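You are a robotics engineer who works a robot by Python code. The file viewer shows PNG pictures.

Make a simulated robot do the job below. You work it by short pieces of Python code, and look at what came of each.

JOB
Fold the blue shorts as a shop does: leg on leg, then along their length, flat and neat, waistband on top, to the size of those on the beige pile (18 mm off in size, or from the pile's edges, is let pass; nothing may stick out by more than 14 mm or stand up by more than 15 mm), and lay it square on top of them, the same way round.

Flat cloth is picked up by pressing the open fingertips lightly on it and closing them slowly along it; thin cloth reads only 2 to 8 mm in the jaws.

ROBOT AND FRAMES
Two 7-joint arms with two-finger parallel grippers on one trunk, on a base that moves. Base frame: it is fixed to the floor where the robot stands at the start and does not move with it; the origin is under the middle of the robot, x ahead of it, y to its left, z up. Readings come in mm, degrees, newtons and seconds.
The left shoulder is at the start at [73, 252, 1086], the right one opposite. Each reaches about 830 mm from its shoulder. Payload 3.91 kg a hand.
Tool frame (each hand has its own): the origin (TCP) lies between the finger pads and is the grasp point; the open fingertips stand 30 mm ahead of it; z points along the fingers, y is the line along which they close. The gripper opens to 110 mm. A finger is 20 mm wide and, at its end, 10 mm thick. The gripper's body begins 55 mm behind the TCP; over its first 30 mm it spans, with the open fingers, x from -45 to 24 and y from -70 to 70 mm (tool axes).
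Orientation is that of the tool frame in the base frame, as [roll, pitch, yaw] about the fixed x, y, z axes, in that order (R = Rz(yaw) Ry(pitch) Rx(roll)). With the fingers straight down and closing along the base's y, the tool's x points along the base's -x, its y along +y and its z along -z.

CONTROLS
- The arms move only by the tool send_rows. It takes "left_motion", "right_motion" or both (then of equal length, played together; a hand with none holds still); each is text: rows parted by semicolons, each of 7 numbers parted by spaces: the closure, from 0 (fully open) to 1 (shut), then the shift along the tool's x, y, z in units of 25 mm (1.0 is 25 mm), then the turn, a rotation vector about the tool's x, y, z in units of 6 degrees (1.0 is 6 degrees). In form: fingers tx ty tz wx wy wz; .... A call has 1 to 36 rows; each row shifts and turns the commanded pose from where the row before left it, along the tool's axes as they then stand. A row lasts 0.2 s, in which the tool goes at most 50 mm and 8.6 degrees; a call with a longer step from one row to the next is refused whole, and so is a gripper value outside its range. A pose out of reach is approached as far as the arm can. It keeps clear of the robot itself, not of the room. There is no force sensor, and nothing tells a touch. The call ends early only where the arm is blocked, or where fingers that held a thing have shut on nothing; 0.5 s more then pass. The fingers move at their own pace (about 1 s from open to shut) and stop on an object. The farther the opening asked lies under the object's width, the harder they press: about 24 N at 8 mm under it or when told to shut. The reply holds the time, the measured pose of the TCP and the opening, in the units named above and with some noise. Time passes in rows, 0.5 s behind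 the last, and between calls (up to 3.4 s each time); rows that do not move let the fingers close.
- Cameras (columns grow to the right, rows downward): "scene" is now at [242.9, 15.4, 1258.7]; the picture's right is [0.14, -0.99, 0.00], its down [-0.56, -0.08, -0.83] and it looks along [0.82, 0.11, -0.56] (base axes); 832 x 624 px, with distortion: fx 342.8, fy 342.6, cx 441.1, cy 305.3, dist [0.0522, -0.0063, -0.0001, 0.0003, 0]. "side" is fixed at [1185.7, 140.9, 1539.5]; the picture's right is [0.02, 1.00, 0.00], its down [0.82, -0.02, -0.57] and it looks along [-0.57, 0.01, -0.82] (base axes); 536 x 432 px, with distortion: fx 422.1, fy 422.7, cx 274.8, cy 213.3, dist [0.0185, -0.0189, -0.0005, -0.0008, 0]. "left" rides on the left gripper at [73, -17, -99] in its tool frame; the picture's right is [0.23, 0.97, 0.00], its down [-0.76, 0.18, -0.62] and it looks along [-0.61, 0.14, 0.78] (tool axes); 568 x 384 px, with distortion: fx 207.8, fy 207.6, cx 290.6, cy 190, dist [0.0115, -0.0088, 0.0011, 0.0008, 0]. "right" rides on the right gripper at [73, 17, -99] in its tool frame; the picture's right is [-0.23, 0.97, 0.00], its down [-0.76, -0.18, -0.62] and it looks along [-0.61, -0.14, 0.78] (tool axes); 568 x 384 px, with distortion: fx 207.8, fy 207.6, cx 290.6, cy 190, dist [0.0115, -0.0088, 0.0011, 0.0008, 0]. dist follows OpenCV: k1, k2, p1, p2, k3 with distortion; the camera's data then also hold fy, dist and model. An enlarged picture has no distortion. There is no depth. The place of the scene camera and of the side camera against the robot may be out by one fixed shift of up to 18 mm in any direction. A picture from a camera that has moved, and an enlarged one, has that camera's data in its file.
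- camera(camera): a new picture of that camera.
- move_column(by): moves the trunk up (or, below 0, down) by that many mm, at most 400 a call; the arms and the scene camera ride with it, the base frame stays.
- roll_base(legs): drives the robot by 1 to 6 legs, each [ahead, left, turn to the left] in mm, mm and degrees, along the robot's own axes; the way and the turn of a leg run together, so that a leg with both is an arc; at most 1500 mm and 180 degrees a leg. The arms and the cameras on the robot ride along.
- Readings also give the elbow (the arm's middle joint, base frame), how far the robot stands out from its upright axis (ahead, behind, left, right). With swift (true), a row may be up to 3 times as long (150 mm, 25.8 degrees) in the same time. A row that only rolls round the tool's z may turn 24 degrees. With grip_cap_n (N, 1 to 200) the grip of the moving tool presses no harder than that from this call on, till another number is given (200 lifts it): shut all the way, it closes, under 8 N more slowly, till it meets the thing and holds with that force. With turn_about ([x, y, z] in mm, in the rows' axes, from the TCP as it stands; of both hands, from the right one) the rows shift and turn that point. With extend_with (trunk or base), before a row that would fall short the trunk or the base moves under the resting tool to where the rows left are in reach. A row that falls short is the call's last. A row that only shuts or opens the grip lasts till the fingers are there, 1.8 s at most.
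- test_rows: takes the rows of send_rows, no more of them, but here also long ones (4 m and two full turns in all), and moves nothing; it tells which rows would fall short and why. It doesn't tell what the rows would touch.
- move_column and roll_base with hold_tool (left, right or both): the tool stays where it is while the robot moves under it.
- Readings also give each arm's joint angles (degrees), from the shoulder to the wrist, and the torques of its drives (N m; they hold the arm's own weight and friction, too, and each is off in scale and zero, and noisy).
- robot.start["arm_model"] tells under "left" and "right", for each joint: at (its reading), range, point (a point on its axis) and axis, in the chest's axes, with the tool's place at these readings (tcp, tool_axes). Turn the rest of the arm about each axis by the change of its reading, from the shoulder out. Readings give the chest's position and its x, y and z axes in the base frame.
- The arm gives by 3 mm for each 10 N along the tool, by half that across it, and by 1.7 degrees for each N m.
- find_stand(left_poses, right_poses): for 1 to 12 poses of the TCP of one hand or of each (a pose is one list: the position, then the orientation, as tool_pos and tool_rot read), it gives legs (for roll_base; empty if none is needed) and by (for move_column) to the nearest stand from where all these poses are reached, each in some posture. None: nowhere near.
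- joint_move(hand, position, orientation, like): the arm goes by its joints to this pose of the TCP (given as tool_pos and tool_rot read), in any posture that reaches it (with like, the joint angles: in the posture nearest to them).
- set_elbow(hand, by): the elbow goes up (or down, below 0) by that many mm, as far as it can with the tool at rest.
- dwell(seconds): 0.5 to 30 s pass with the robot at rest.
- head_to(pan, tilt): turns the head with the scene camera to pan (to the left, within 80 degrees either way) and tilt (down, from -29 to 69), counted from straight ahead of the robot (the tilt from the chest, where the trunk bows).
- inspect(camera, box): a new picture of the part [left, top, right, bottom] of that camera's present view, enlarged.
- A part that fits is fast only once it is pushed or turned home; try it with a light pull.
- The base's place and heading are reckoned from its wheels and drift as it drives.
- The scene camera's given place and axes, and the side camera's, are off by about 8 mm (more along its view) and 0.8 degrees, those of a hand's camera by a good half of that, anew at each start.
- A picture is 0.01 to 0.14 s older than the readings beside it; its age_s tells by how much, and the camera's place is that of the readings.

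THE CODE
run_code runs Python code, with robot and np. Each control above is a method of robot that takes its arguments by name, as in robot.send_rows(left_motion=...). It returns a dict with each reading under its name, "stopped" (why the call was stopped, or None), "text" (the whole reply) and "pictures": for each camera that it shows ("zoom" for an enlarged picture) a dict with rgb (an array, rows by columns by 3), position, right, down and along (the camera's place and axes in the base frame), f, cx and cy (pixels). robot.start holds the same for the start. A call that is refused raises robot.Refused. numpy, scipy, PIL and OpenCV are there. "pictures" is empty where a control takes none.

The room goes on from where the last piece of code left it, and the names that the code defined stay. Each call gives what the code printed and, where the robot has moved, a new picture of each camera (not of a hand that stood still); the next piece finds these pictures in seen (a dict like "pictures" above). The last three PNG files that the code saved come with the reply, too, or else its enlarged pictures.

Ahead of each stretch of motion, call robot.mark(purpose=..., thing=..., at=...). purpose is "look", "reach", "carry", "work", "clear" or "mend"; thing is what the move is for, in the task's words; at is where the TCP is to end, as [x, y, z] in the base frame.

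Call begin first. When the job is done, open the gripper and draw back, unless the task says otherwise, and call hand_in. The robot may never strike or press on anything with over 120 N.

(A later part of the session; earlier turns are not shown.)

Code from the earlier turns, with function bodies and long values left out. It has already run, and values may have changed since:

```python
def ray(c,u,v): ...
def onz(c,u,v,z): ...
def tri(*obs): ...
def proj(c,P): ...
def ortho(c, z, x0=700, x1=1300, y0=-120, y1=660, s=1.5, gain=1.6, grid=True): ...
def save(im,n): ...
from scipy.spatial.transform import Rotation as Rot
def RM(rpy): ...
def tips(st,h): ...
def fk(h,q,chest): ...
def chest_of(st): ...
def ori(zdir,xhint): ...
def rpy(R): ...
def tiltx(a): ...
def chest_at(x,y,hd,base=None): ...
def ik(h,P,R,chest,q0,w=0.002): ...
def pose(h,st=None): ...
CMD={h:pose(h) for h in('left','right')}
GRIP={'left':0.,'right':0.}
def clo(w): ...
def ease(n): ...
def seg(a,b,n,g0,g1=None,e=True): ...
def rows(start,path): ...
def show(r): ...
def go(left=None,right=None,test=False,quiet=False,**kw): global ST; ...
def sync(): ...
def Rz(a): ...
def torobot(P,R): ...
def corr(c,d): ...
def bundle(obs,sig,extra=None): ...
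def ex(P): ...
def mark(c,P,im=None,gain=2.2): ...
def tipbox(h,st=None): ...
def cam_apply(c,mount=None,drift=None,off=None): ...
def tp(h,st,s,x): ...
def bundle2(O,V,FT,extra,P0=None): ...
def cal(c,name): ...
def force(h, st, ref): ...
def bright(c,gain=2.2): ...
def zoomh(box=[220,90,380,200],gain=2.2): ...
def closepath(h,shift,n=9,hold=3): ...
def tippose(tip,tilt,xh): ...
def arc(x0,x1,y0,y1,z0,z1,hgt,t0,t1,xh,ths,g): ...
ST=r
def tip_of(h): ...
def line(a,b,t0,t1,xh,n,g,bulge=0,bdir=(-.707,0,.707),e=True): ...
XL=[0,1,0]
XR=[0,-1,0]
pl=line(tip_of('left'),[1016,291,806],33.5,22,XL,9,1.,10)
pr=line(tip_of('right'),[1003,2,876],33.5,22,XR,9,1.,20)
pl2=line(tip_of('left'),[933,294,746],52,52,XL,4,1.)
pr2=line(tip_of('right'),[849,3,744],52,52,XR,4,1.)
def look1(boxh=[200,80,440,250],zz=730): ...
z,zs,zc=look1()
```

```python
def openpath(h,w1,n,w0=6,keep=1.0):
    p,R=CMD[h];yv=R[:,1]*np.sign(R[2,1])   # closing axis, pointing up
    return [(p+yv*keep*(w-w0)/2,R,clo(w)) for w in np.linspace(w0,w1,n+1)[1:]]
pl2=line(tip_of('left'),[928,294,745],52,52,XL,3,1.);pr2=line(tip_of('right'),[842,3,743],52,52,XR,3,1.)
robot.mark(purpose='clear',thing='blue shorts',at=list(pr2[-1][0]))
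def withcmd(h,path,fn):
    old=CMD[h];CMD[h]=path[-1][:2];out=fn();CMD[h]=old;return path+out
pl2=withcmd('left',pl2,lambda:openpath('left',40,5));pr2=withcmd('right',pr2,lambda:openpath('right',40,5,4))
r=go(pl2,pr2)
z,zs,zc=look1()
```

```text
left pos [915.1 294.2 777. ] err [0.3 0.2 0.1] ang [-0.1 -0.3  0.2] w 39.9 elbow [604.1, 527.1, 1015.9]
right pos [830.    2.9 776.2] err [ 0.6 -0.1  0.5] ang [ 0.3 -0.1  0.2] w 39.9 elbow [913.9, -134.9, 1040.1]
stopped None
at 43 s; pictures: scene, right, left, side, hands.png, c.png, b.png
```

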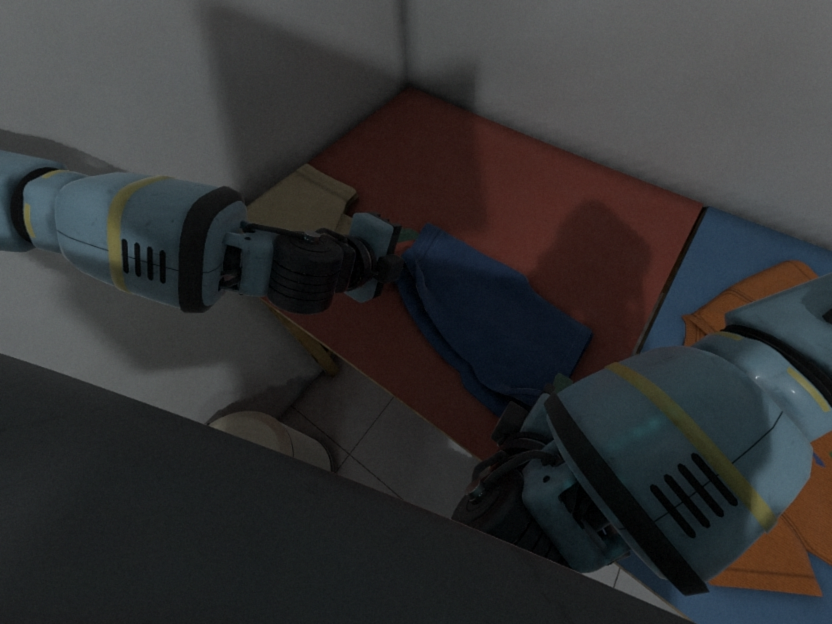

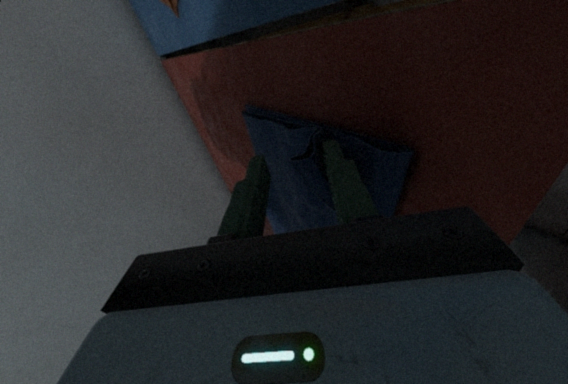

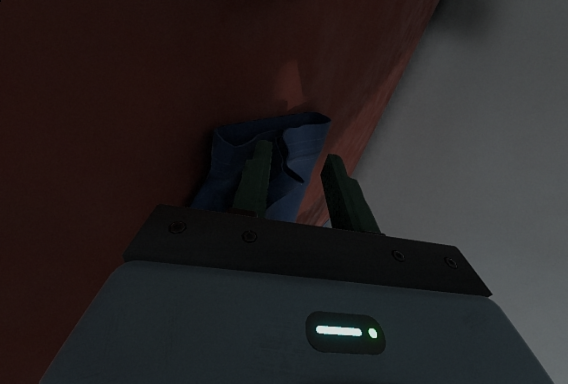

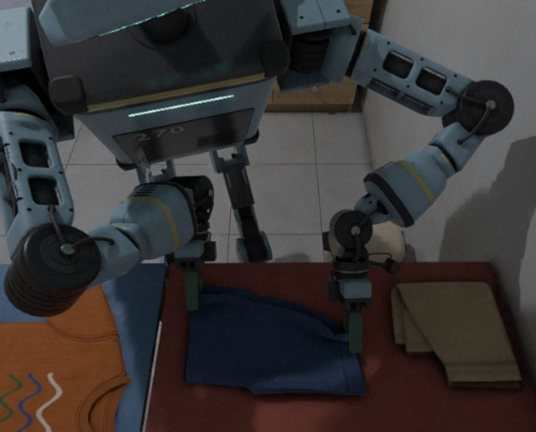

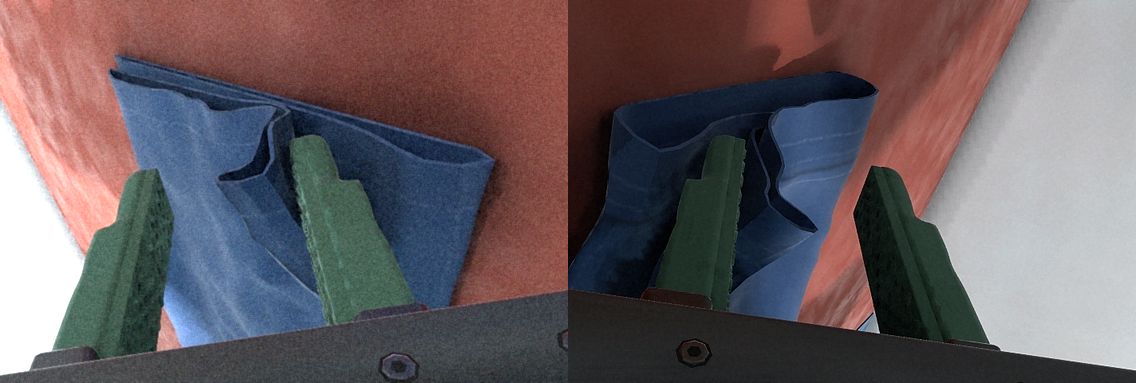

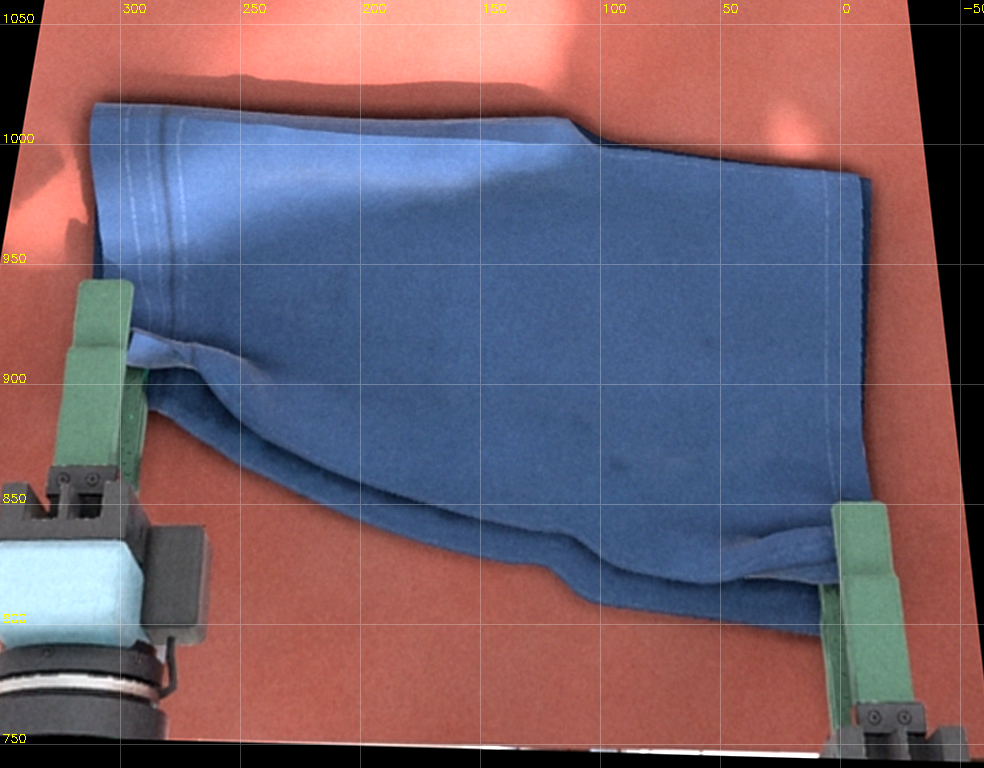

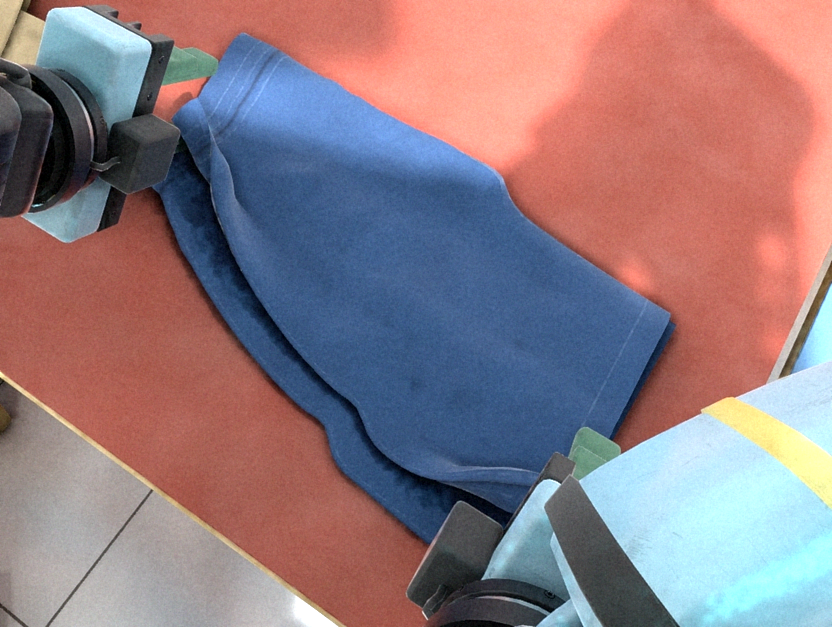

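```python
def fromU(U,a,xh,w):
    c=np.array([np.cos(np.radians(a)),0,np.sin(np.radians(a))])
    return tippose(np.array(U,float)-c*w/2,a,xh)+(clo(w),)
def comb(h,xh,x0,zl,zs,xe,y):
    c=np.array([np.cos(np.radians(52)),0,np.sin(np.radians(52))]);L0=tip_of(h)-20*c;out=[]
    for s in np.arange(1,9)/8:
        a=52*(1-s);L=L0+(np.array([x0,y,zl])-L0)*s
        out.append(fromU(L+40*np.array([np.cos(np.radians(a)),0,np.sin(np.radians(a))]),a,xh,40))
    for k in range(1,9):
        out.append(fromU([x0+40+(xe-x0-40)*k/8,y,zl+(zs-zl)*min(1,k/2)],-6*min(1,k/2),xh,40))
    out.append(fromU([xe-8,y,zs+8],-6,xh,40));out.append(fromU([xe-10,y,zs+25],-6,xh,40))
    return out
pl=comb('left',XL,908,741,736,868,295);pr=comb('right',XR,820,738,733,775,3)
t=go(pl,pr,test=True)
print(ik('left',pl[-1][0],pl[-1][1],chest_of(ST),ST['left_joint angles']))
if 'every row' in t['text']:
    robot.mark(purpose='work',thing='blue shorts',at=list(pr[-1][0]))
    r=go(pl,pr)
    z,zs,zc=look1()
```

```text
every row is in reach
(array([110.7,  47.9, -96.4, 112.5,  83.1, -83.8, -39.9]), np.float64(0.012291864146094697), array([ 647.8,  510. , 1041.5]))
left pos [841.4 295.1 793.3] err [0.2 0.1 0.4] ang [-0.1 -0.2  0.1] w 39.9 elbow [664.1, 502.9, 1097.9]
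right pos [747.9   3.2 789.9] err [-0.3  0.2 -0. ] ang [ 0.2 -0.1 -0. ] w 39.9 elbow [939.2, -244.0, 1050.9]
stopped None
at 47 s; pictures: scene, right, left, side, hands.png, c.png, b.png
```

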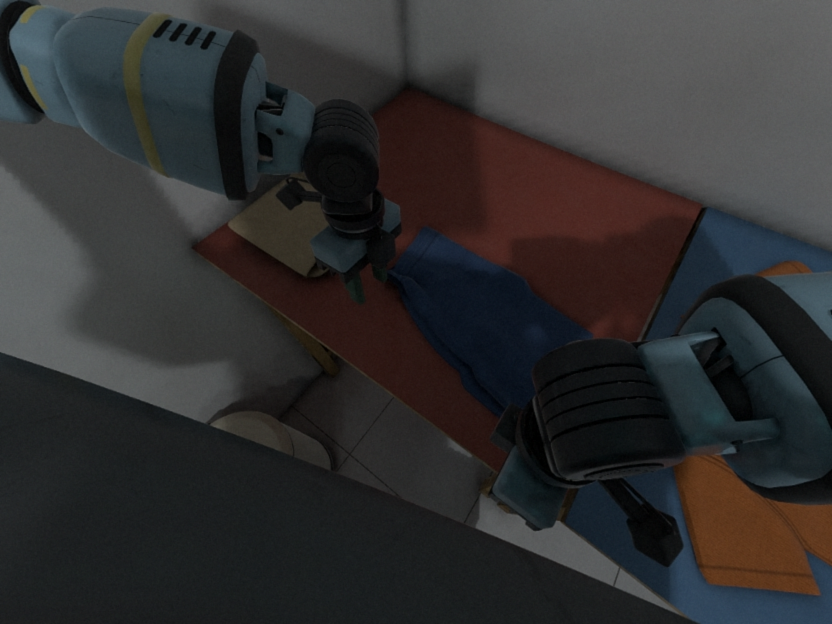

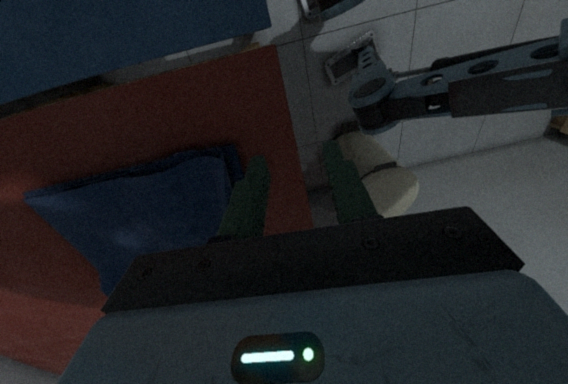

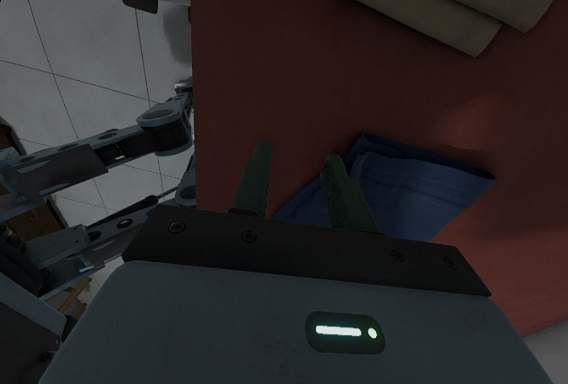

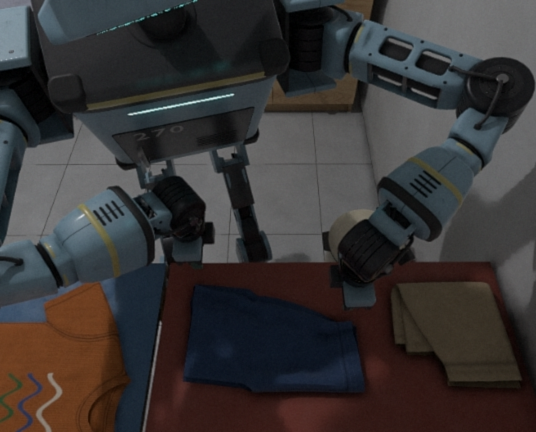

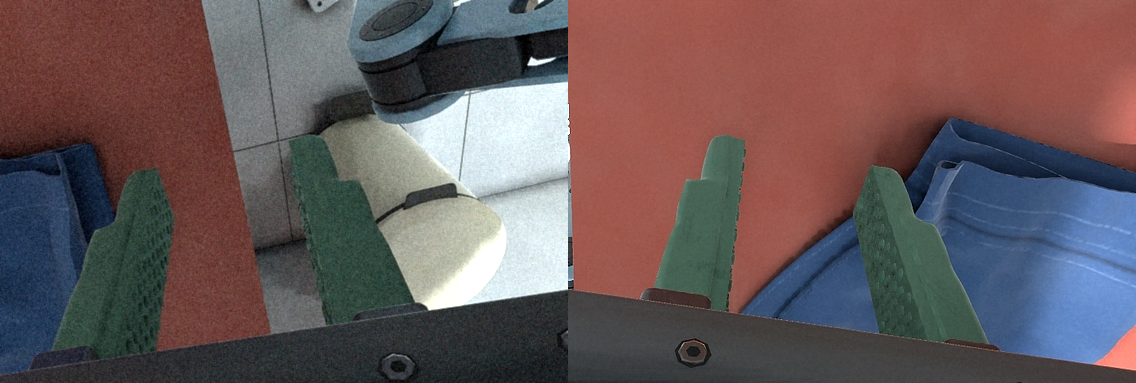

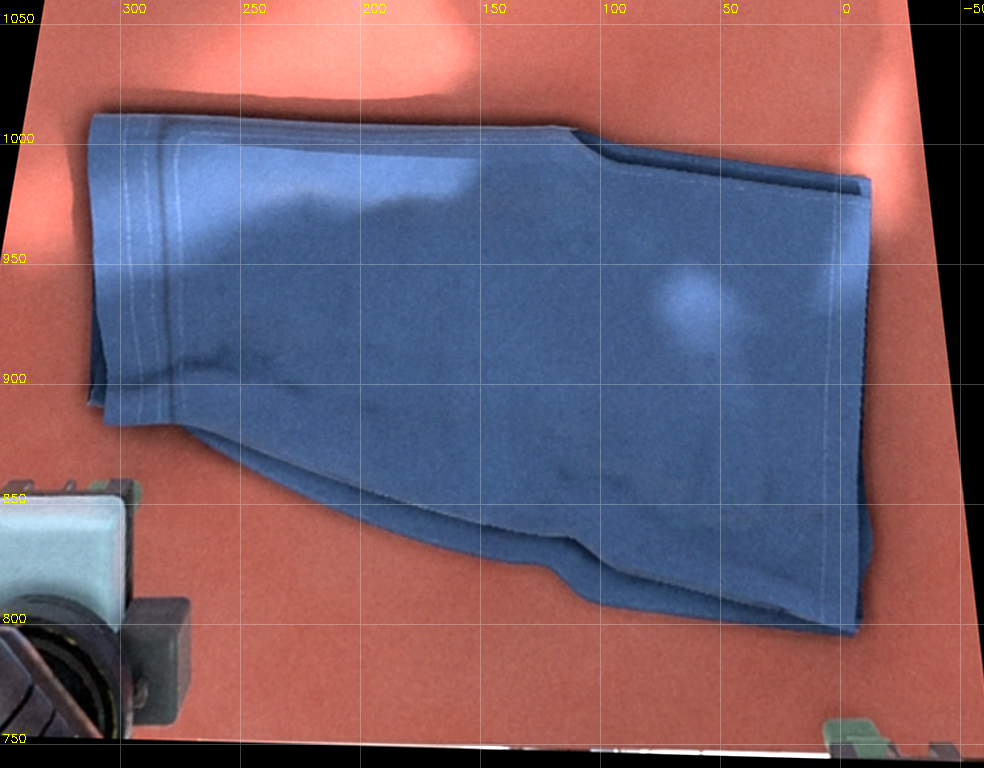

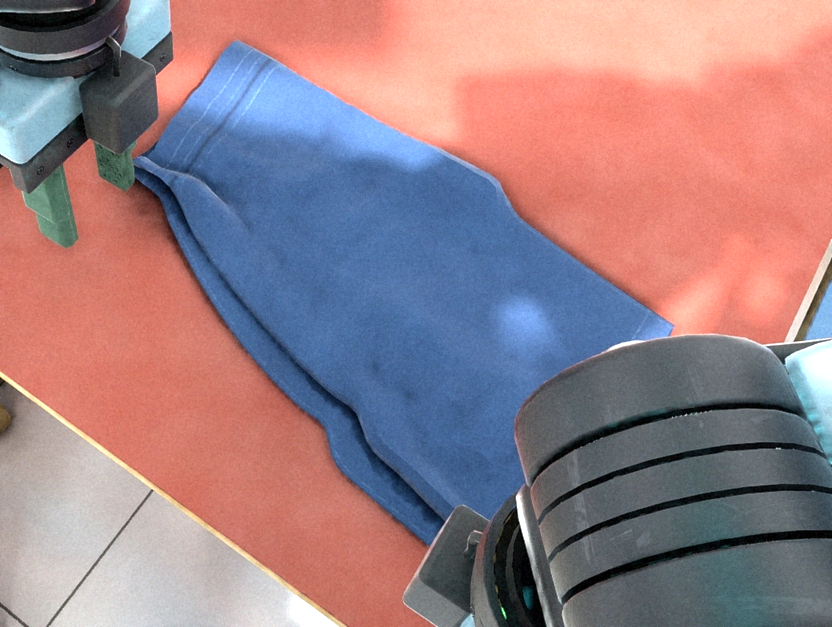

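```python
S6=dict(seen)
zr6=robot.inspect(camera='right',box=[130,125,270,225])['pictures']['zoom'];save(bright(zr6,3.2),'a.png')
zl6=robot.inspect(camera='left',box=[320,110,500,230])['pictures']['zoom'];save(bright(zl6,2.6),'b.png')
zc6=robot.inspect(camera='scene',box=[375,255,535,420])['pictures']['zoom'];save(bright(zc6,3.2),'c.png')
```

```text
at 47 s; pictures: a.png, b.png, c.png
```

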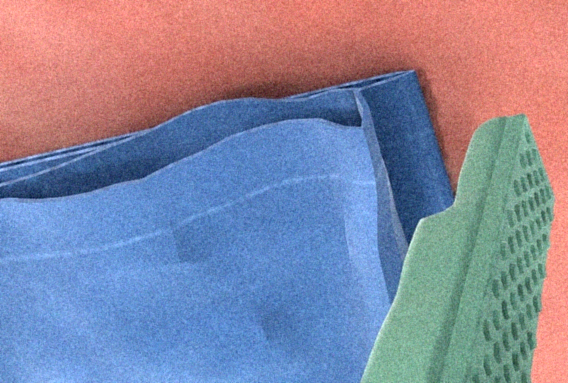

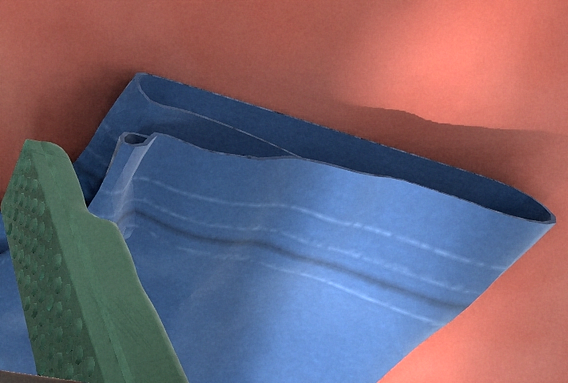

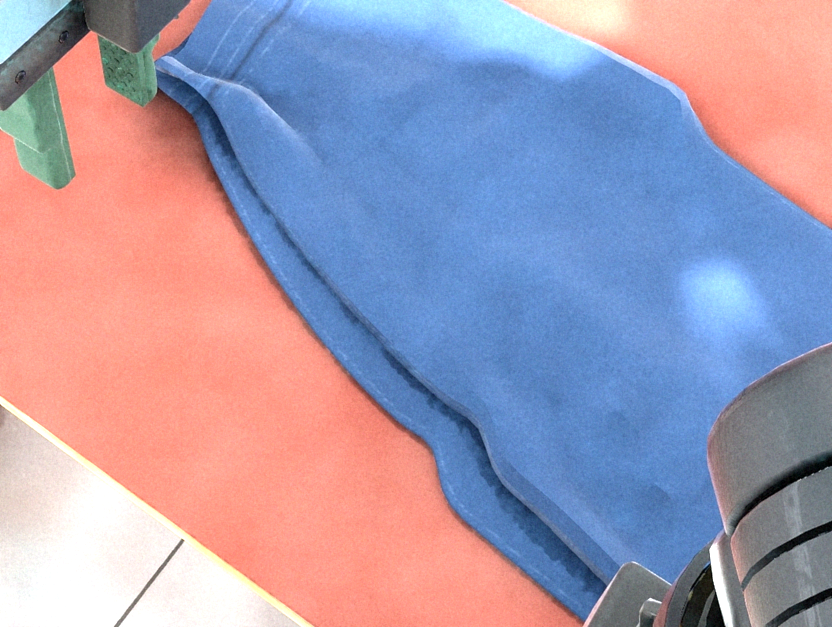

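```python
cl=cal(zl6,'left');cs=cal(zs,'side');cc=cal(zc,'scene')
def sidepx(x,y,z=730): return tuple(proj(cs,[x,y,z])[0])
print('B corner',tri((cl,122,134),(cs,*sidepx(883,307))))
print('A corner',tri((cl,137,73),(cs,*sidepx(891,314))))
print('fold corner',tri((cl,556,220),(cs,*sidepx(1012,311)),(cc,236,41)))
print('A back edge',[onz(cl,u,v,723) for u,v in[(250,100),(350,133),(450,165)]])
print('hem inner',tri((cal(S6['right'],'right'),25,196),(cs,*sidepx(986,-12)),(cc,674,325)))
print('hem outer A',tri((cal(zr6,'right'),415,71),(cs,*sidepx(796,-7.5))))
def tilty(a): return [0,np.sin(np.radians(a)),-np.cos(np.radians(a))]
def tpy(tip,a,yaw=0):
    R=Rz(yaw)@ori(tilty(a),[-1,0,0]);return np.array(tip,float)-30*R[:,2],R
for hd in(0,4,8):
    ch=chest_at(472.4,-37.1,hd+.3);q=ST['left_joint angles']
    for tip,a in(([942,297,770],-7),([942,297,723],-7),([942,115,870],22),([942,-30,750],52),([942,-110,742],-5)):
        q,e,el=ik('left',*tpy(tip,a),ch,q);print(hd,tip,q,round(e,1),el)
```

```text
B corner (array([886.3, 304. , 741.1]), [1.1, 1.1])
A corner (array([888.4, 314.5, 724.6]), [0.9, 0.9])
fold corner (array([1010.6,  310.8,  734.2]), [3.1, 2.2, 3.4])
A back edge [array([920.2, 314.2, 723. ]), array([950.3, 312.8, 723. ]), array([981.2, 311.5, 723. ])]
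hem inner (array([983.1, -12.1, 724.7]), [3.6, 1.8, 2.8])
hem outer A (array([791.7,  -6.9, 724.2]), [2.2, 2.2])
0 [942, 297, 770] [ 127.1   64.4 -115.2  109.    91.6  -65.9   42.3] 0.0 [ 714.3  504.5 1092. ]
0 [942, 297, 723] [ 121.8   62.1 -117.1  105.8   88.6  -59.9   42.2] 0.0 [ 725.4  497.7 1075.8]
0 [942, 115, 870] [ 139.5   20.9 -114.4  105.6   98.7  -90.6   79. ] 0.0 [ 854.4  309.8 1177.5]
0 [942, -30, 750] [ 109.   -23.  -118.    50.2   82.8 -115.    74. ] 4.2 [ 835.    62.2 1012.4]
0 [942, -110, 742] [106.8   3.4 -94.5  84.3  77.3 -78.5  81.9] 0.0 [ 870.8  206.5 1003.3]
4 [942, 297, 770] [ 126.6   57.3 -114.8  105.3   93.4  -65.3   41.2] 0.0 [ 711.7  499.8 1094.4]
4 [942, 297, 723] [ 121.5   55.2 -116.5  102.1   90.5  -59.9   40.9] 0.0 [ 721.5  493.  1075.5]
4 [942, 115, 870] [ 139.3   15.2 -114.2  101.1   99.5  -89.8   76. ] 0.0 [ 839.2  303.8 1179.2]
4 [942, -30, 750] [ 108.1  -23.  -114.2   53.2   77.5 -115.    73.2] 24.7 [ 826.    86.4 1009.4]
4 [942, -110, 742] [104.2  -2.  -91.6  79.3  75.  -81.1  77.7] 0.0 [849.3 202.  991. ]
8 [942, 297, 770] [ 126.    50.5 -114.2  101.2   95.2  -65.1   39.6] 0.0 [ 707.5  493.5 1095.5]
8 [942, 297, 723] [ 121.    48.5 -115.8   98.    92.4  -60.1   39.2] 0.0 [ 716.3  486.9 1074.4]
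8 [942, 115, 870] [ 139.1    9.6 -113.9   96.5  100.1  -89.3   72.9] 0.0 [ 823.6  297.3 1179.5]
8 [942, -30, 750] [ 106.8  -23.  -110.8   56.2   72.2 -115.    71.9] 45.2 [ 815.1  109.9 1004.9]
8 [942, -110, 742] [101.9  -7.5 -89.1  74.   72.5 -83.3  73.3] 0.0 [827.3 195.  981.2]
at 47 s; pictures: none, as the robot has not moved
```

```python
def tpose(tip,a,lean=0,yaw=0):
    # a: fingers point toward +y by a ; lean: wrist toward -x ; then yaw about z
    R=Rz(yaw)@Rot.from_euler('x',a,degrees=True).as_matrix()@Rot.from_euler('y',-lean,degrees=True).as_matrix()@ori([0,0,-1],[-1,0,0])
    return np.array(tip,float)-30*R[:,2],R
print(tpose([0,0,0],20,10)[1][:,2]*100)
def chk(h,stand,poses,q=None):
    ch=chest_at(*stand);q=ST[h+'_joint angles'] if q is None else q
    for P in poses:
        q,e,el=ik(h,*P,ch,q);print(' ',h,P[0],q.round(),round(e,1),el.round())
    return q
qR=[120,15,-95,70,90,-85,40]
for stand in((472,-25,30),(465,10,26)):
    print(stand)
    q=chk('right',stand,[tpose([942,297,770],-7),tpose([942,297,723],-10),tpose([942,115,870],22),tpose([942,-30,750],52),tpose([942,-110,742],-5)],qR)
    q=chk('right',stand,[tpose([847,100,725],-12,8),tpose([847,60,920],-12,12)],q)
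    ql=chk('left',stand,[tpose([976,100,725],-12,-4),tpose([976,60,920],-12,0)])
for stand in((472,-25,30),(472,0,42),(480,30,50)):
    print(stand)
    chk('right',stand,[tpose([900,300,950],-12,15,60),tpose([1000,430,935],-15,20,90),tpose([840,430,765],-45,20,90)],q)
    chk('left',stand,[tpose([965,412,950],-12,3,60),tpose([1000,559,935],-15,8,90),tpose([840,559,765],-45,8,90)],ql)
```

```text
[ 17.4  33.7 -92.5]
(472, -25, 30)
  right [942.  300.7 799.8] [114.  -8. -98.  50.  89. -87.  89.] 0.0 [ 905.   22. 1042.]
  right [942.  302.2 752.5] [ 109.  -14. -101.   38.   88.  -86.   83.] 0.0 [ 875.   43. 1014.]
  right [942.  103.8 897.8] [113.  46. -84. 121.  81. -72. 105.] 0.0 [ 990. -272. 1057.]
  right [942.  -53.6 768.5] [ 87.  83. -97. 126.  95. -12.  51.] 0.0 [ 877. -460. 1044.]
  right [ 942.  -107.4  771.9] [ 107.   68. -100.  130.   71.  -81.   95.] 0.0 [ 940. -388. 1044.]
  right [842.8 106.2 754.1] [ 104.   18. -100.  112.   70.  -97.  125.] 0.0 [ 971. -117.  989.]
  right [840.8  66.1 948.7] [ 124.   23.  -84.  127.   96. -111.  132.] 0.0 [ 991. -138. 1105.]
  left [978.1 106.2 754.3] [ 111.  -14. -106.   51.  104.  -70.   31.] 0.0 [ 735.  294. 1026.]
  left [976.   66.2 949.3] [131. -13. -95.  62. 111. -80.  43.] 0.0 [ 735.  298. 1139.]
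(465, 10, 26)
  right [942.  300.7 799.8] [114.  -7. -98.  55.  89. -87.  88.] 0.0 [ 904.   22. 1043.]
  right [942.  302.2 752.5] [ 109.  -12. -101.   44.   87.  -86.   84.] 0.0 [ 880.   43. 1016.]
  right [942.  103.8 897.8] [114.  47. -84. 121.  83. -71. 100.] 0.0 [ 964. -275. 1060.]
  right [942.  -53.6 768.5] [ 82.  82. -89. 123. 113. -18.  32.] 0.0 [ 839. -450. 1040.]
  right [ 942.  -107.4  771.9] [101.  68. -93. 128.  71. -83.  88.] 0.0 [ 902. -388. 1034.]
  right [842.8 106.2 754.1] [ 100.   20.  -95.  114.   66. -101.  120.] 0.0 [ 952. -130.  968.]
  right [840.8  66.1 948.7] [ 119.   25.  -80.  129.   93. -115.  129.] 0.0 [ 976. -146. 1084.]
  left [978.1 106.2 754.3] [ 112.  -13. -107.   53.  104.  -69.   36.] 0.0 [ 749.  315. 1028.]
  left [976.   66.2 949.3] [131. -13. -96.  62. 111. -79.  47.] 0.0 [ 750.  315. 1140.]
(472, -25, 30)
  right [890.9 296.3 978.3] [128.   1. -86.  85.  78. -95.  52.] 0.0 [ 936.  -17. 1131.]
  right [992.7 419.7 962.2] [124. -17. -85.  34.  78. -73. -10.] 0.0 [ 870.   57. 1109.]
  right [820.1 419.7 784.9] [ 91. -23. -90.  62.  12. -86.  20.] 7.8 [807.  59. 940.]
  left [958.8 413.8 979.3] [ 137.   25. -104.   73.  106.  -76.   77.] 0.0 [ 617.  483. 1167.]
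  left [992.3 554.8 963.7] [ 133.   20. -108.   46.  101.  -73.   86.] 0.0 [ 641.  467. 1146.]
  left [819.  554.8 786. ] [101.  66. -95. 105.  43. -32. 127.] 0.0 [ 399.  560. 1029.]
(472, 0, 42)
  right [890.9 296.3 978.3] [ 126.   20.  -84.  105.   78. -101.   63.] 0.0 [ 994.   12. 1121.]
  right [992.7 419.7 962.2] [124.  13. -86.  72.  73. -78.   9.] 0.0 [ 975.   49. 1106.]
  right [820.1 419.7 784.9] [ 110.   -9. -110.   82.   36.  -91.   45.] 0.0 [ 881.  133. 1016.]
  left [958.8 413.8 979.3] [ 134.    3. -101.   55.  108.  -77.   69.] 0.0 [ 612.  446. 1158.]
  left [992.3 554.8 963.7] [ 127.  -10. -104.   11.  104.  -76.   70.] 10.0 [ 658.  386. 1116.]
  left [819.  554.8 786. ] [ 94.  46. -83.  98.  47. -40. 116.] 0.0 [384. 553. 978.]
(480, 30, 50)
  right [890.9 296.3 978.3] [ 125.   34.  -81.  120.   80. -105.   71.] 0.0 [1034.   43. 1110.]
  right [992.7 419.7 962.2] [123.  32. -85.  93.  71. -83.  19.] 0.0 [1028.   59. 1099.]
  right [820.1 419.7 784.9] [ 108.    4. -108.   98.   34. -101.   52.] 0.0 [ 928.  177. 1005.]
  left [958.8 413.8 979.3] [133. -12. -99.  45. 109. -79.  66.] 0.0 [ 611.  428. 1152.]
  left [992.3 554.8 963.7] [ 127.  -20. -103.   11.  104.  -74.   72.] 24.0 [ 639.  389. 1115.]
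  left [819.  554.8 786. ] [ 95.  34. -83.  95.  45. -43. 115.] 0.0 [382. 557. 963.]
at 47 s; pictures: none, as the robot has not moved
```

```python
b0=np.array([472.4,-37.1,0]);b1=np.array([472,-25,0.]);dh=15
def pre(P): return b0+Rz(-dh)@(P[0]-b1),Rz(-dh)@P[1]
tl=pre(tpose([900,475,870],0));tr=pre(tpose([942,296,775],-7))
pl=seg(CMD['left'],tl,18,GRIP['left'],clo(44));pr=seg(CMD['right'],tr,18,GRIP['right'],clo(44))
pr=[(p+[0,0,20*np.sin(np.pi*(i+1)/18)],R,g_) for i,(p,R,g_) in enumerate(pr)]
t=go(pl,pr,test=True)
if 'every row' in t['text']:
    robot.mark(purpose='reach',thing='waistband of the blue shorts',at=[942,300,805])
    r=go(pl,pr)
    if not r['stopped']:
        a=Rz(-15.1-7.5)@(b1-b0)
        r=robot.roll_base(legs=[[float(a[0]),float(a[1]),15]]);ST=r;print(r['stopped'])
        r=robot.head_to(pan=2,tilt=60);ST=r;sync();show(r)
```

```text
every row is in reach
left pos [1015.2  334.2  901. ] err [-0.  -0.9  1. ] ang [-0.1 -0.2 -0.1] w 42.9 elbow [728.0, 441.1, 1135.9]
right pos [1010.1  154.8  806. ] err [-0.3 -0.   1.2] ang [-0.1  0.   0.2] w 42.9 elbow [901.0, -104.0, 1051.0]
stopped None
None
stopped None
time_s 53.9
left_tool_pos [899.3, 476.4, 901.1]
left_tool_rot [-180.0, 0.2, 179.9]
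left_grip_width 42.9
left_elbow [594.0, 502.9, 1136.0]
left_joint angles [131.2, 29.5, -108.3, 73.0, 102.8, -80.2, 10.5]
left_joint torques [20.34, 1.08, 8.96, -3.0, -0.23, 0.23, -0.15]
right_tool_pos [941.1, 300.6, 806.0]
right_tool_rot [-173.0, 0.1, 179.9]
right_grip_width 42.9
right_elbow [905.1, 21.8, 1051.2]
right_joint angles [114.8, -7.2, -99.9, 50.9, 91.1, -86.3, 88.9]
right_joint torques [22.8, 0.94, 6.3, 0.8, -0.01, 0.11, -0.28]
robot x, y, heading [473.5, -22.7, 30.4]
chest position [518.4, 5.4, 1098.7]
stands out [680.0, 310.0, 470.0, 310.0]
at 54 s; pictures: scene, right, left, side
```

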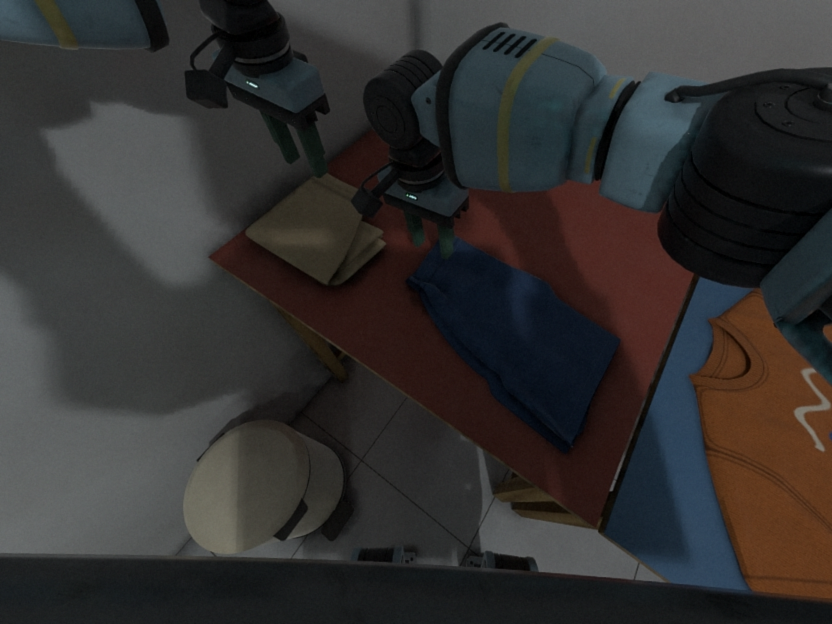

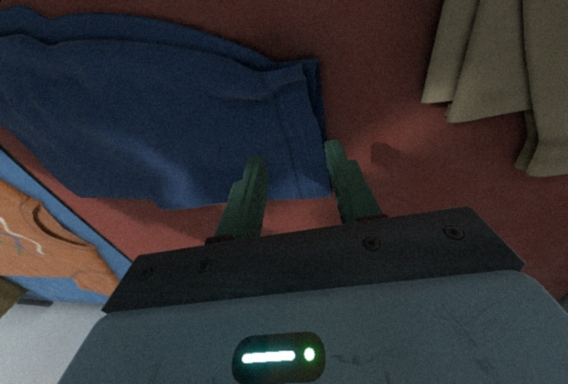

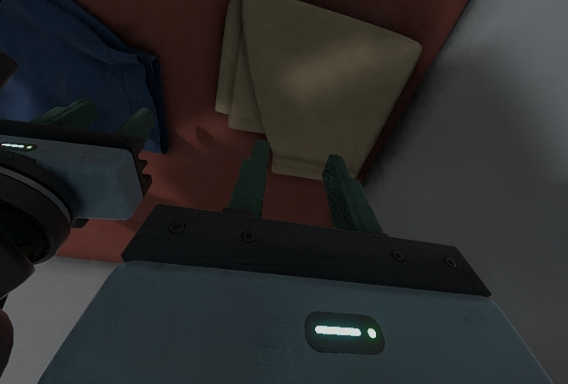

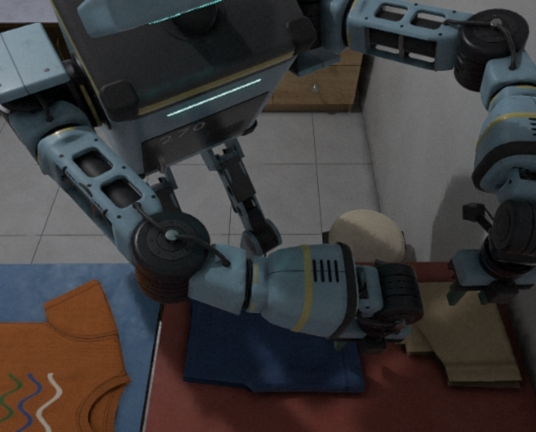

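```python
S7=dict(seen)
zr7=robot.inspect(camera='right',box=[220,45,450,210])['pictures']['zoom'];save(bright(zr7,2.6),'a.png')
zl7=robot.inspect(camera='left',box=[170,0,470,200])['pictures']['zoom'];save(bright(zl7,2.4),'b.png')
a=ortho(cal(S7['right'],'right'),728,760,1060,-40,640,s=1.8,gain=2.4);b=ortho(cal(S7['left'],'left'),744,760,1060,-40,640,s=1.8,gain=2.4)
save(np.vstack([a,b]),'c.png')
```

```text
at 54 s; pictures: a.png, b.png, c.png
```

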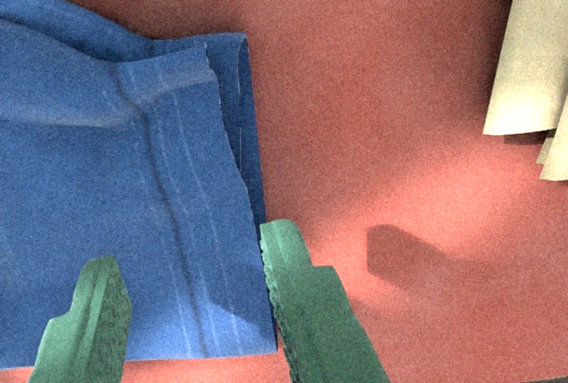

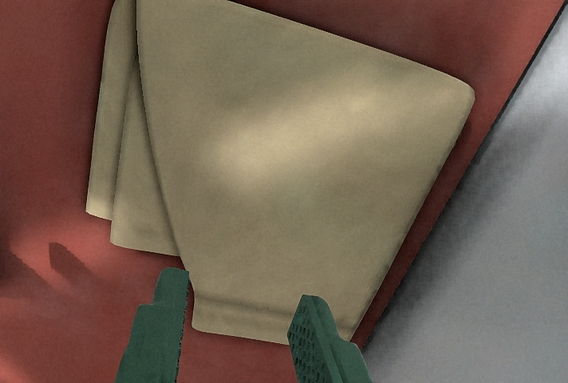

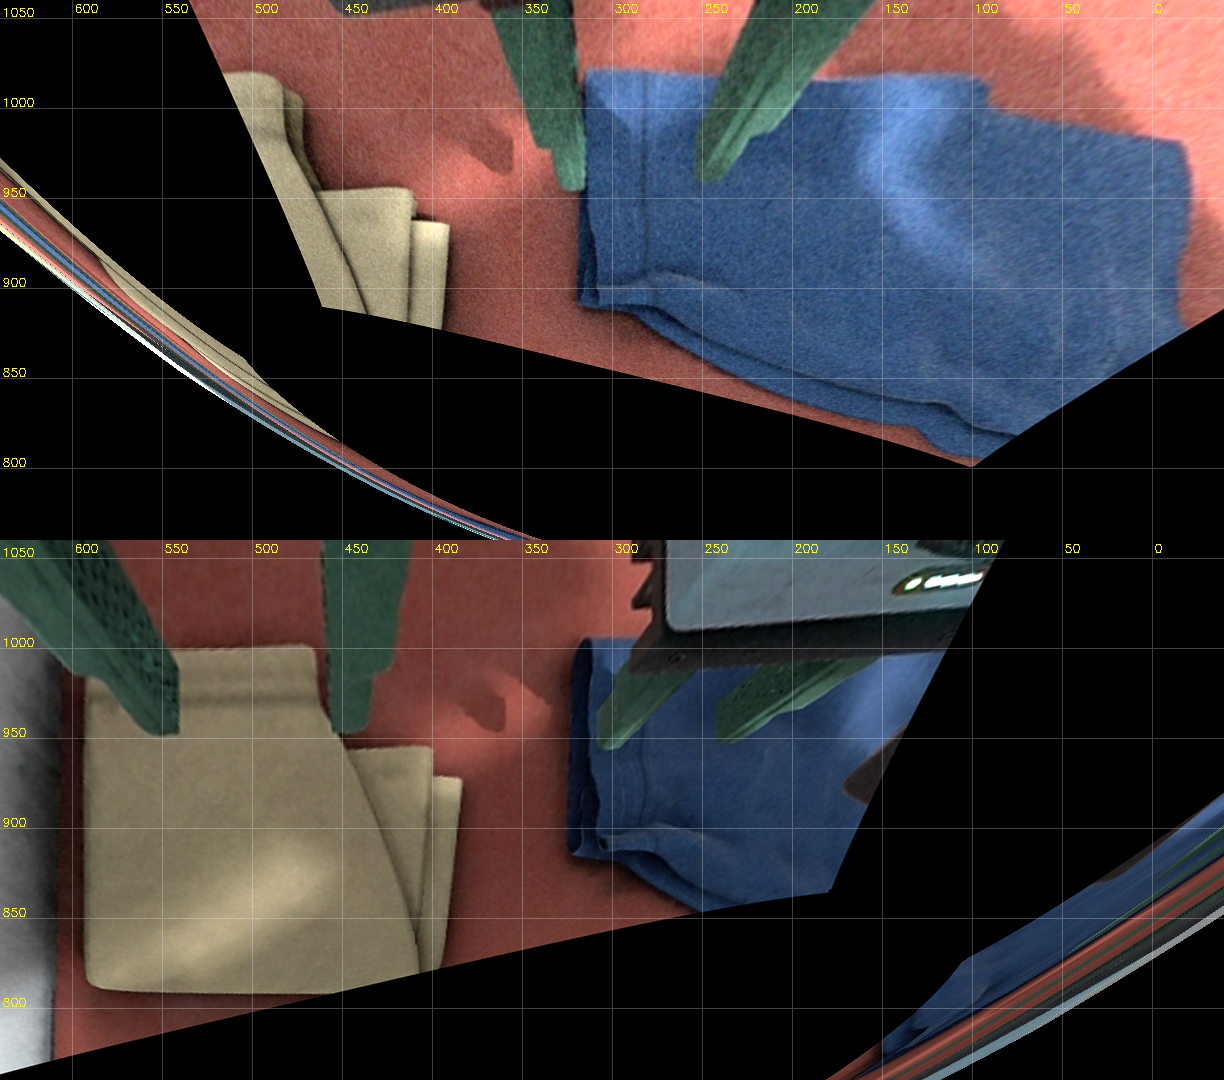

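```python
g=clo(44)
robot.mark(purpose='reach',thing='waistband of the blue shorts',at=[945,303,752])
pr=seg(CMD['right'],tpose([945,299.5,732],-7),5,g)+[tpose([945,299.5,727],-7)+(g,),tpose([945,299.5,722.5],-7)+(g,)]
r=go(right=pr)
zz=robot.inspect(camera='right',box=[210,60,400,200])['pictures']['zoom'];save(bright(zz,2.6),'a.png')
zz=robot.inspect(camera='left',box=[80,30,230,170])['pictures']['zoom'];save(bright(zz,3),'b.png')
```

```text
right pos [944.8 303.1 756.1] err [-0.2 -0.1  3.8] ang [ 0.2 -0.2  0. ] w 42.6 elbow [888.1, 31.9, 1020.0]
stopped None
at 56 s; pictures: scene, right, side, a.png, b.png
```

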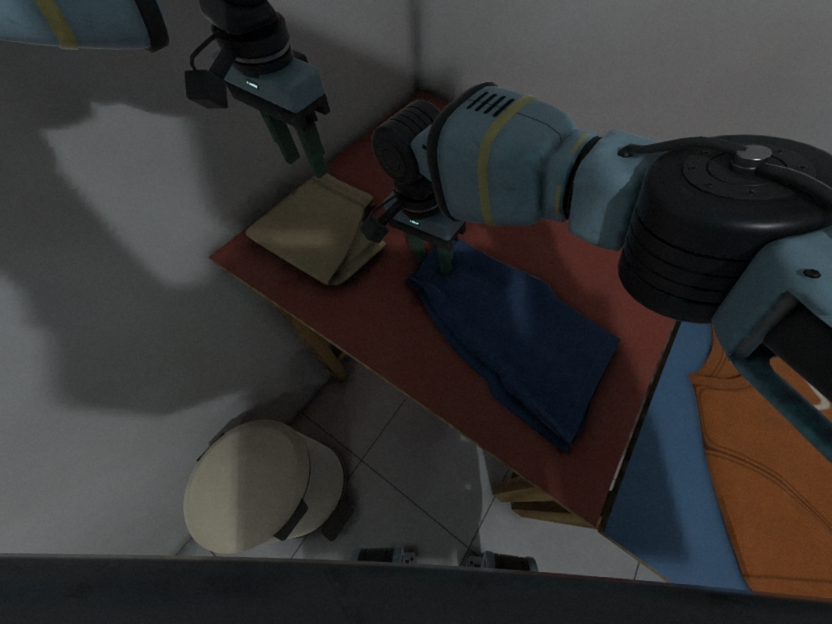

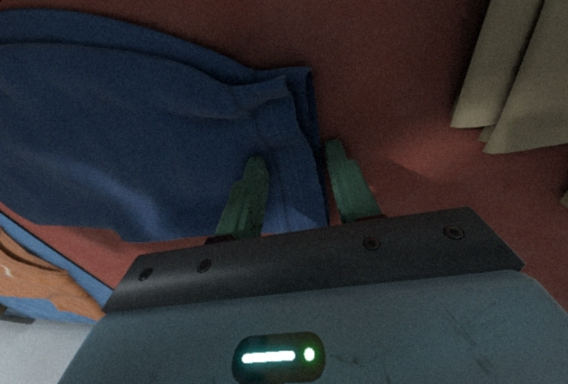

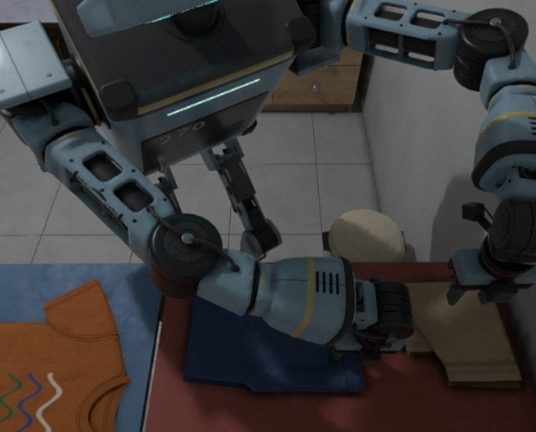

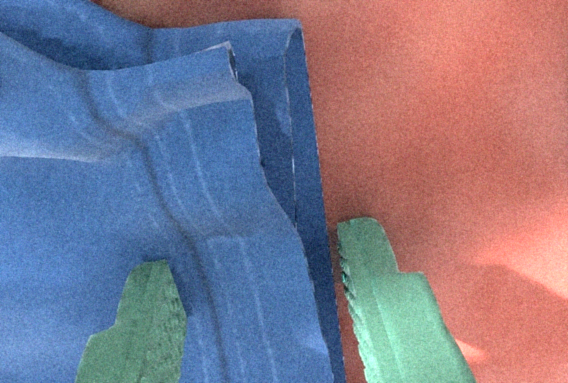

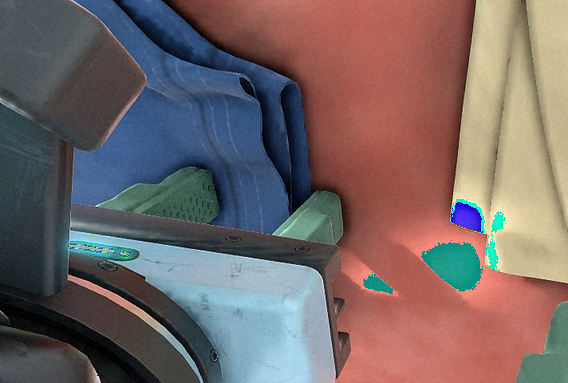

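```python
def bright(c,gain=2.2): return np.clip(c['rgb'].astype(float)*gain,0,255).astype(np.uint8)
robot.mark(purpose='work',thing='waistband of the blue shorts',at=[945,291,752])
pr=[]
for k,w in enumerate([39,34,29,24,19,14,8,0,0,0]):
    s=min(1,(k+1.5)/6)
    pr.append(tpose([945,299.5-14*s,722.5],-7-4*s)+(clo(w),))
r=go(right=pr)
zz=robot.inspect(camera='right',box=[210,60,400,200])['pictures']['zoom'];save(bright(zz,2.6),'a.png')
zz=robot.inspect(camera='left',box=[70,30,220,170])['pictures']['zoom'];save(bright(zz,2.6),'b.png')
zz=robot.inspect(camera='scene',box=[395,225,495,315])['pictures']['zoom'];save(bright(zz,3.2),'c.png')
```

```text
right pos [945.3 291.7 757.3] err [0.3 0.5 5.4] ang [-0.2  0.1  0.1] w 8.4 elbow [883.0, 37.1, 1020.0]
stopped None
at 58 s; pictures: scene, right, side, a.png, b.png, c.png
```

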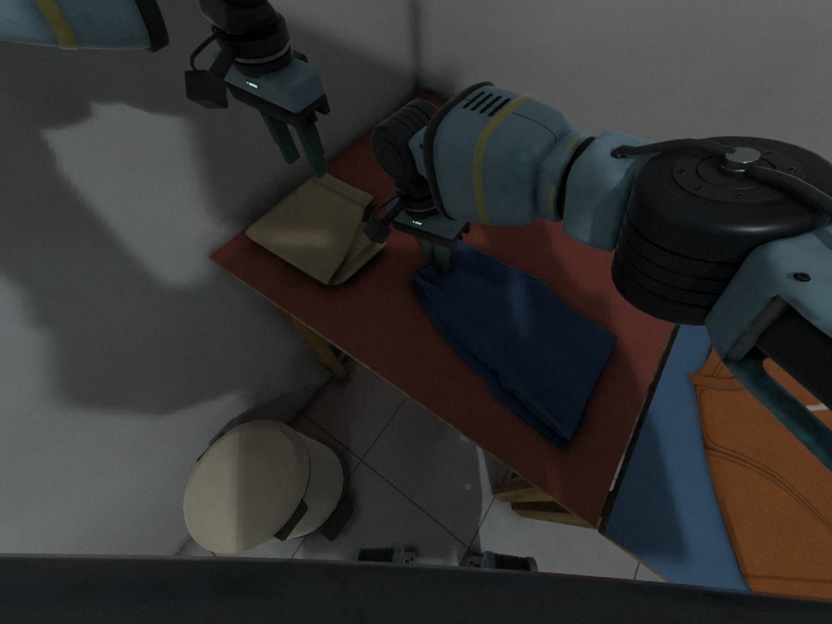

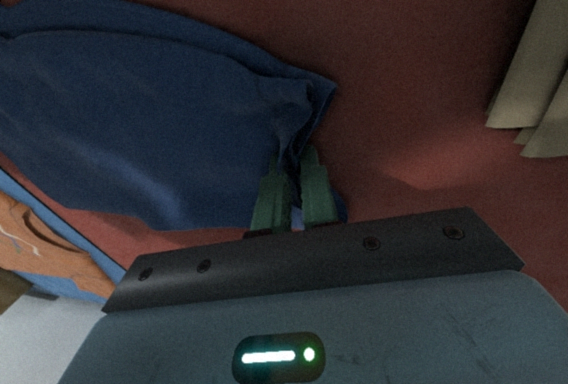

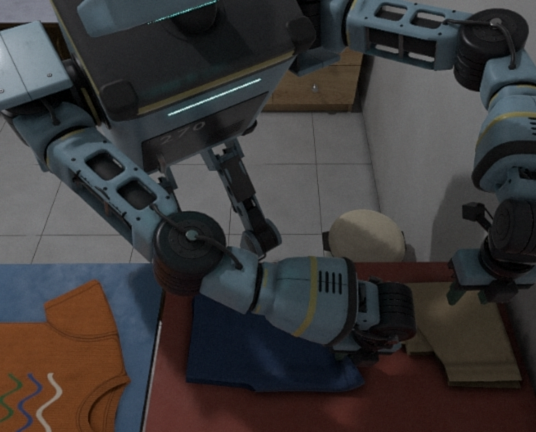

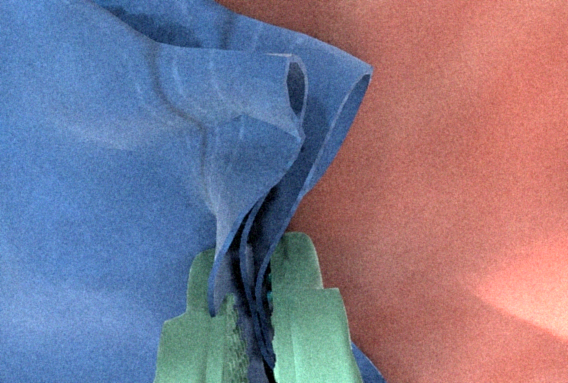

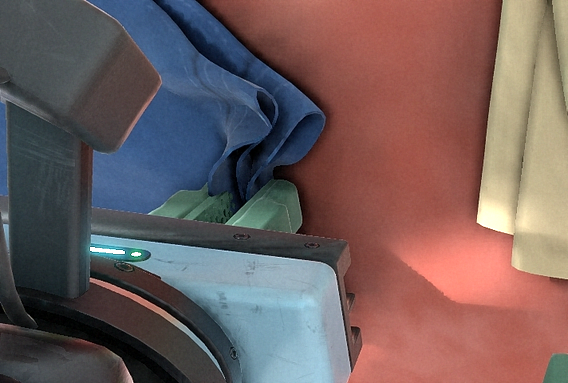

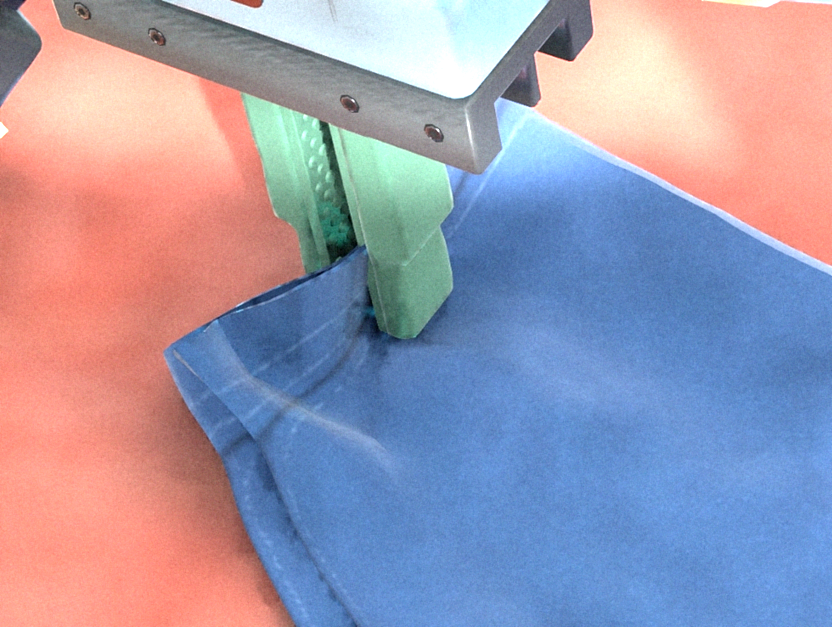

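```python
def yline(a,b,t0,t1,n,g,bulge=0,bdir=(0,.707,.707),lean=0,yaw=0,ss=None):
    a=np.array(a,float);b=np.array(b,float)
    return [tpose(a+(b-a)*s+np.array(bdir)*bulge*4*s*(1-s),t0+(t1-t0)*s,lean,yaw)+(g,) for s in (ease(n) if ss is None else ss)]
pr=yline([945,285.5,726],[943,125,872],-11,18,14,1.,18)
pr2=yline([943,125,872],[938,-18,760],18,48,14,1.,12,(0,-.707,.707))
t=go(right=pr+pr2,test=True)
if 'every row' in t['text']:
    robot.mark(purpose='work',thing='blue shorts',at=list(pr[-1][0]))
    r=go(right=pr)
    zz=robot.inspect(camera='scene',box=[420,180,660,460])['pictures']['zoom'];save(bright(zz,3.0),'c.png')
    zz=robot.inspect(camera='side',box=[160,255,360,410])['pictures']['zoom'];save(bright(zz,2.2),'b.png')
```

```text
every row is in reach
right pos [942.7 115.1 900.8] err [-0.3 -0.6  0.3] ang [ 0.  -0.3  0.2] w 6.5 elbow [992.1, -248.2, 1093.1]
stopped None
at 62 s; pictures: scene, right, side, c.png, b.png
```

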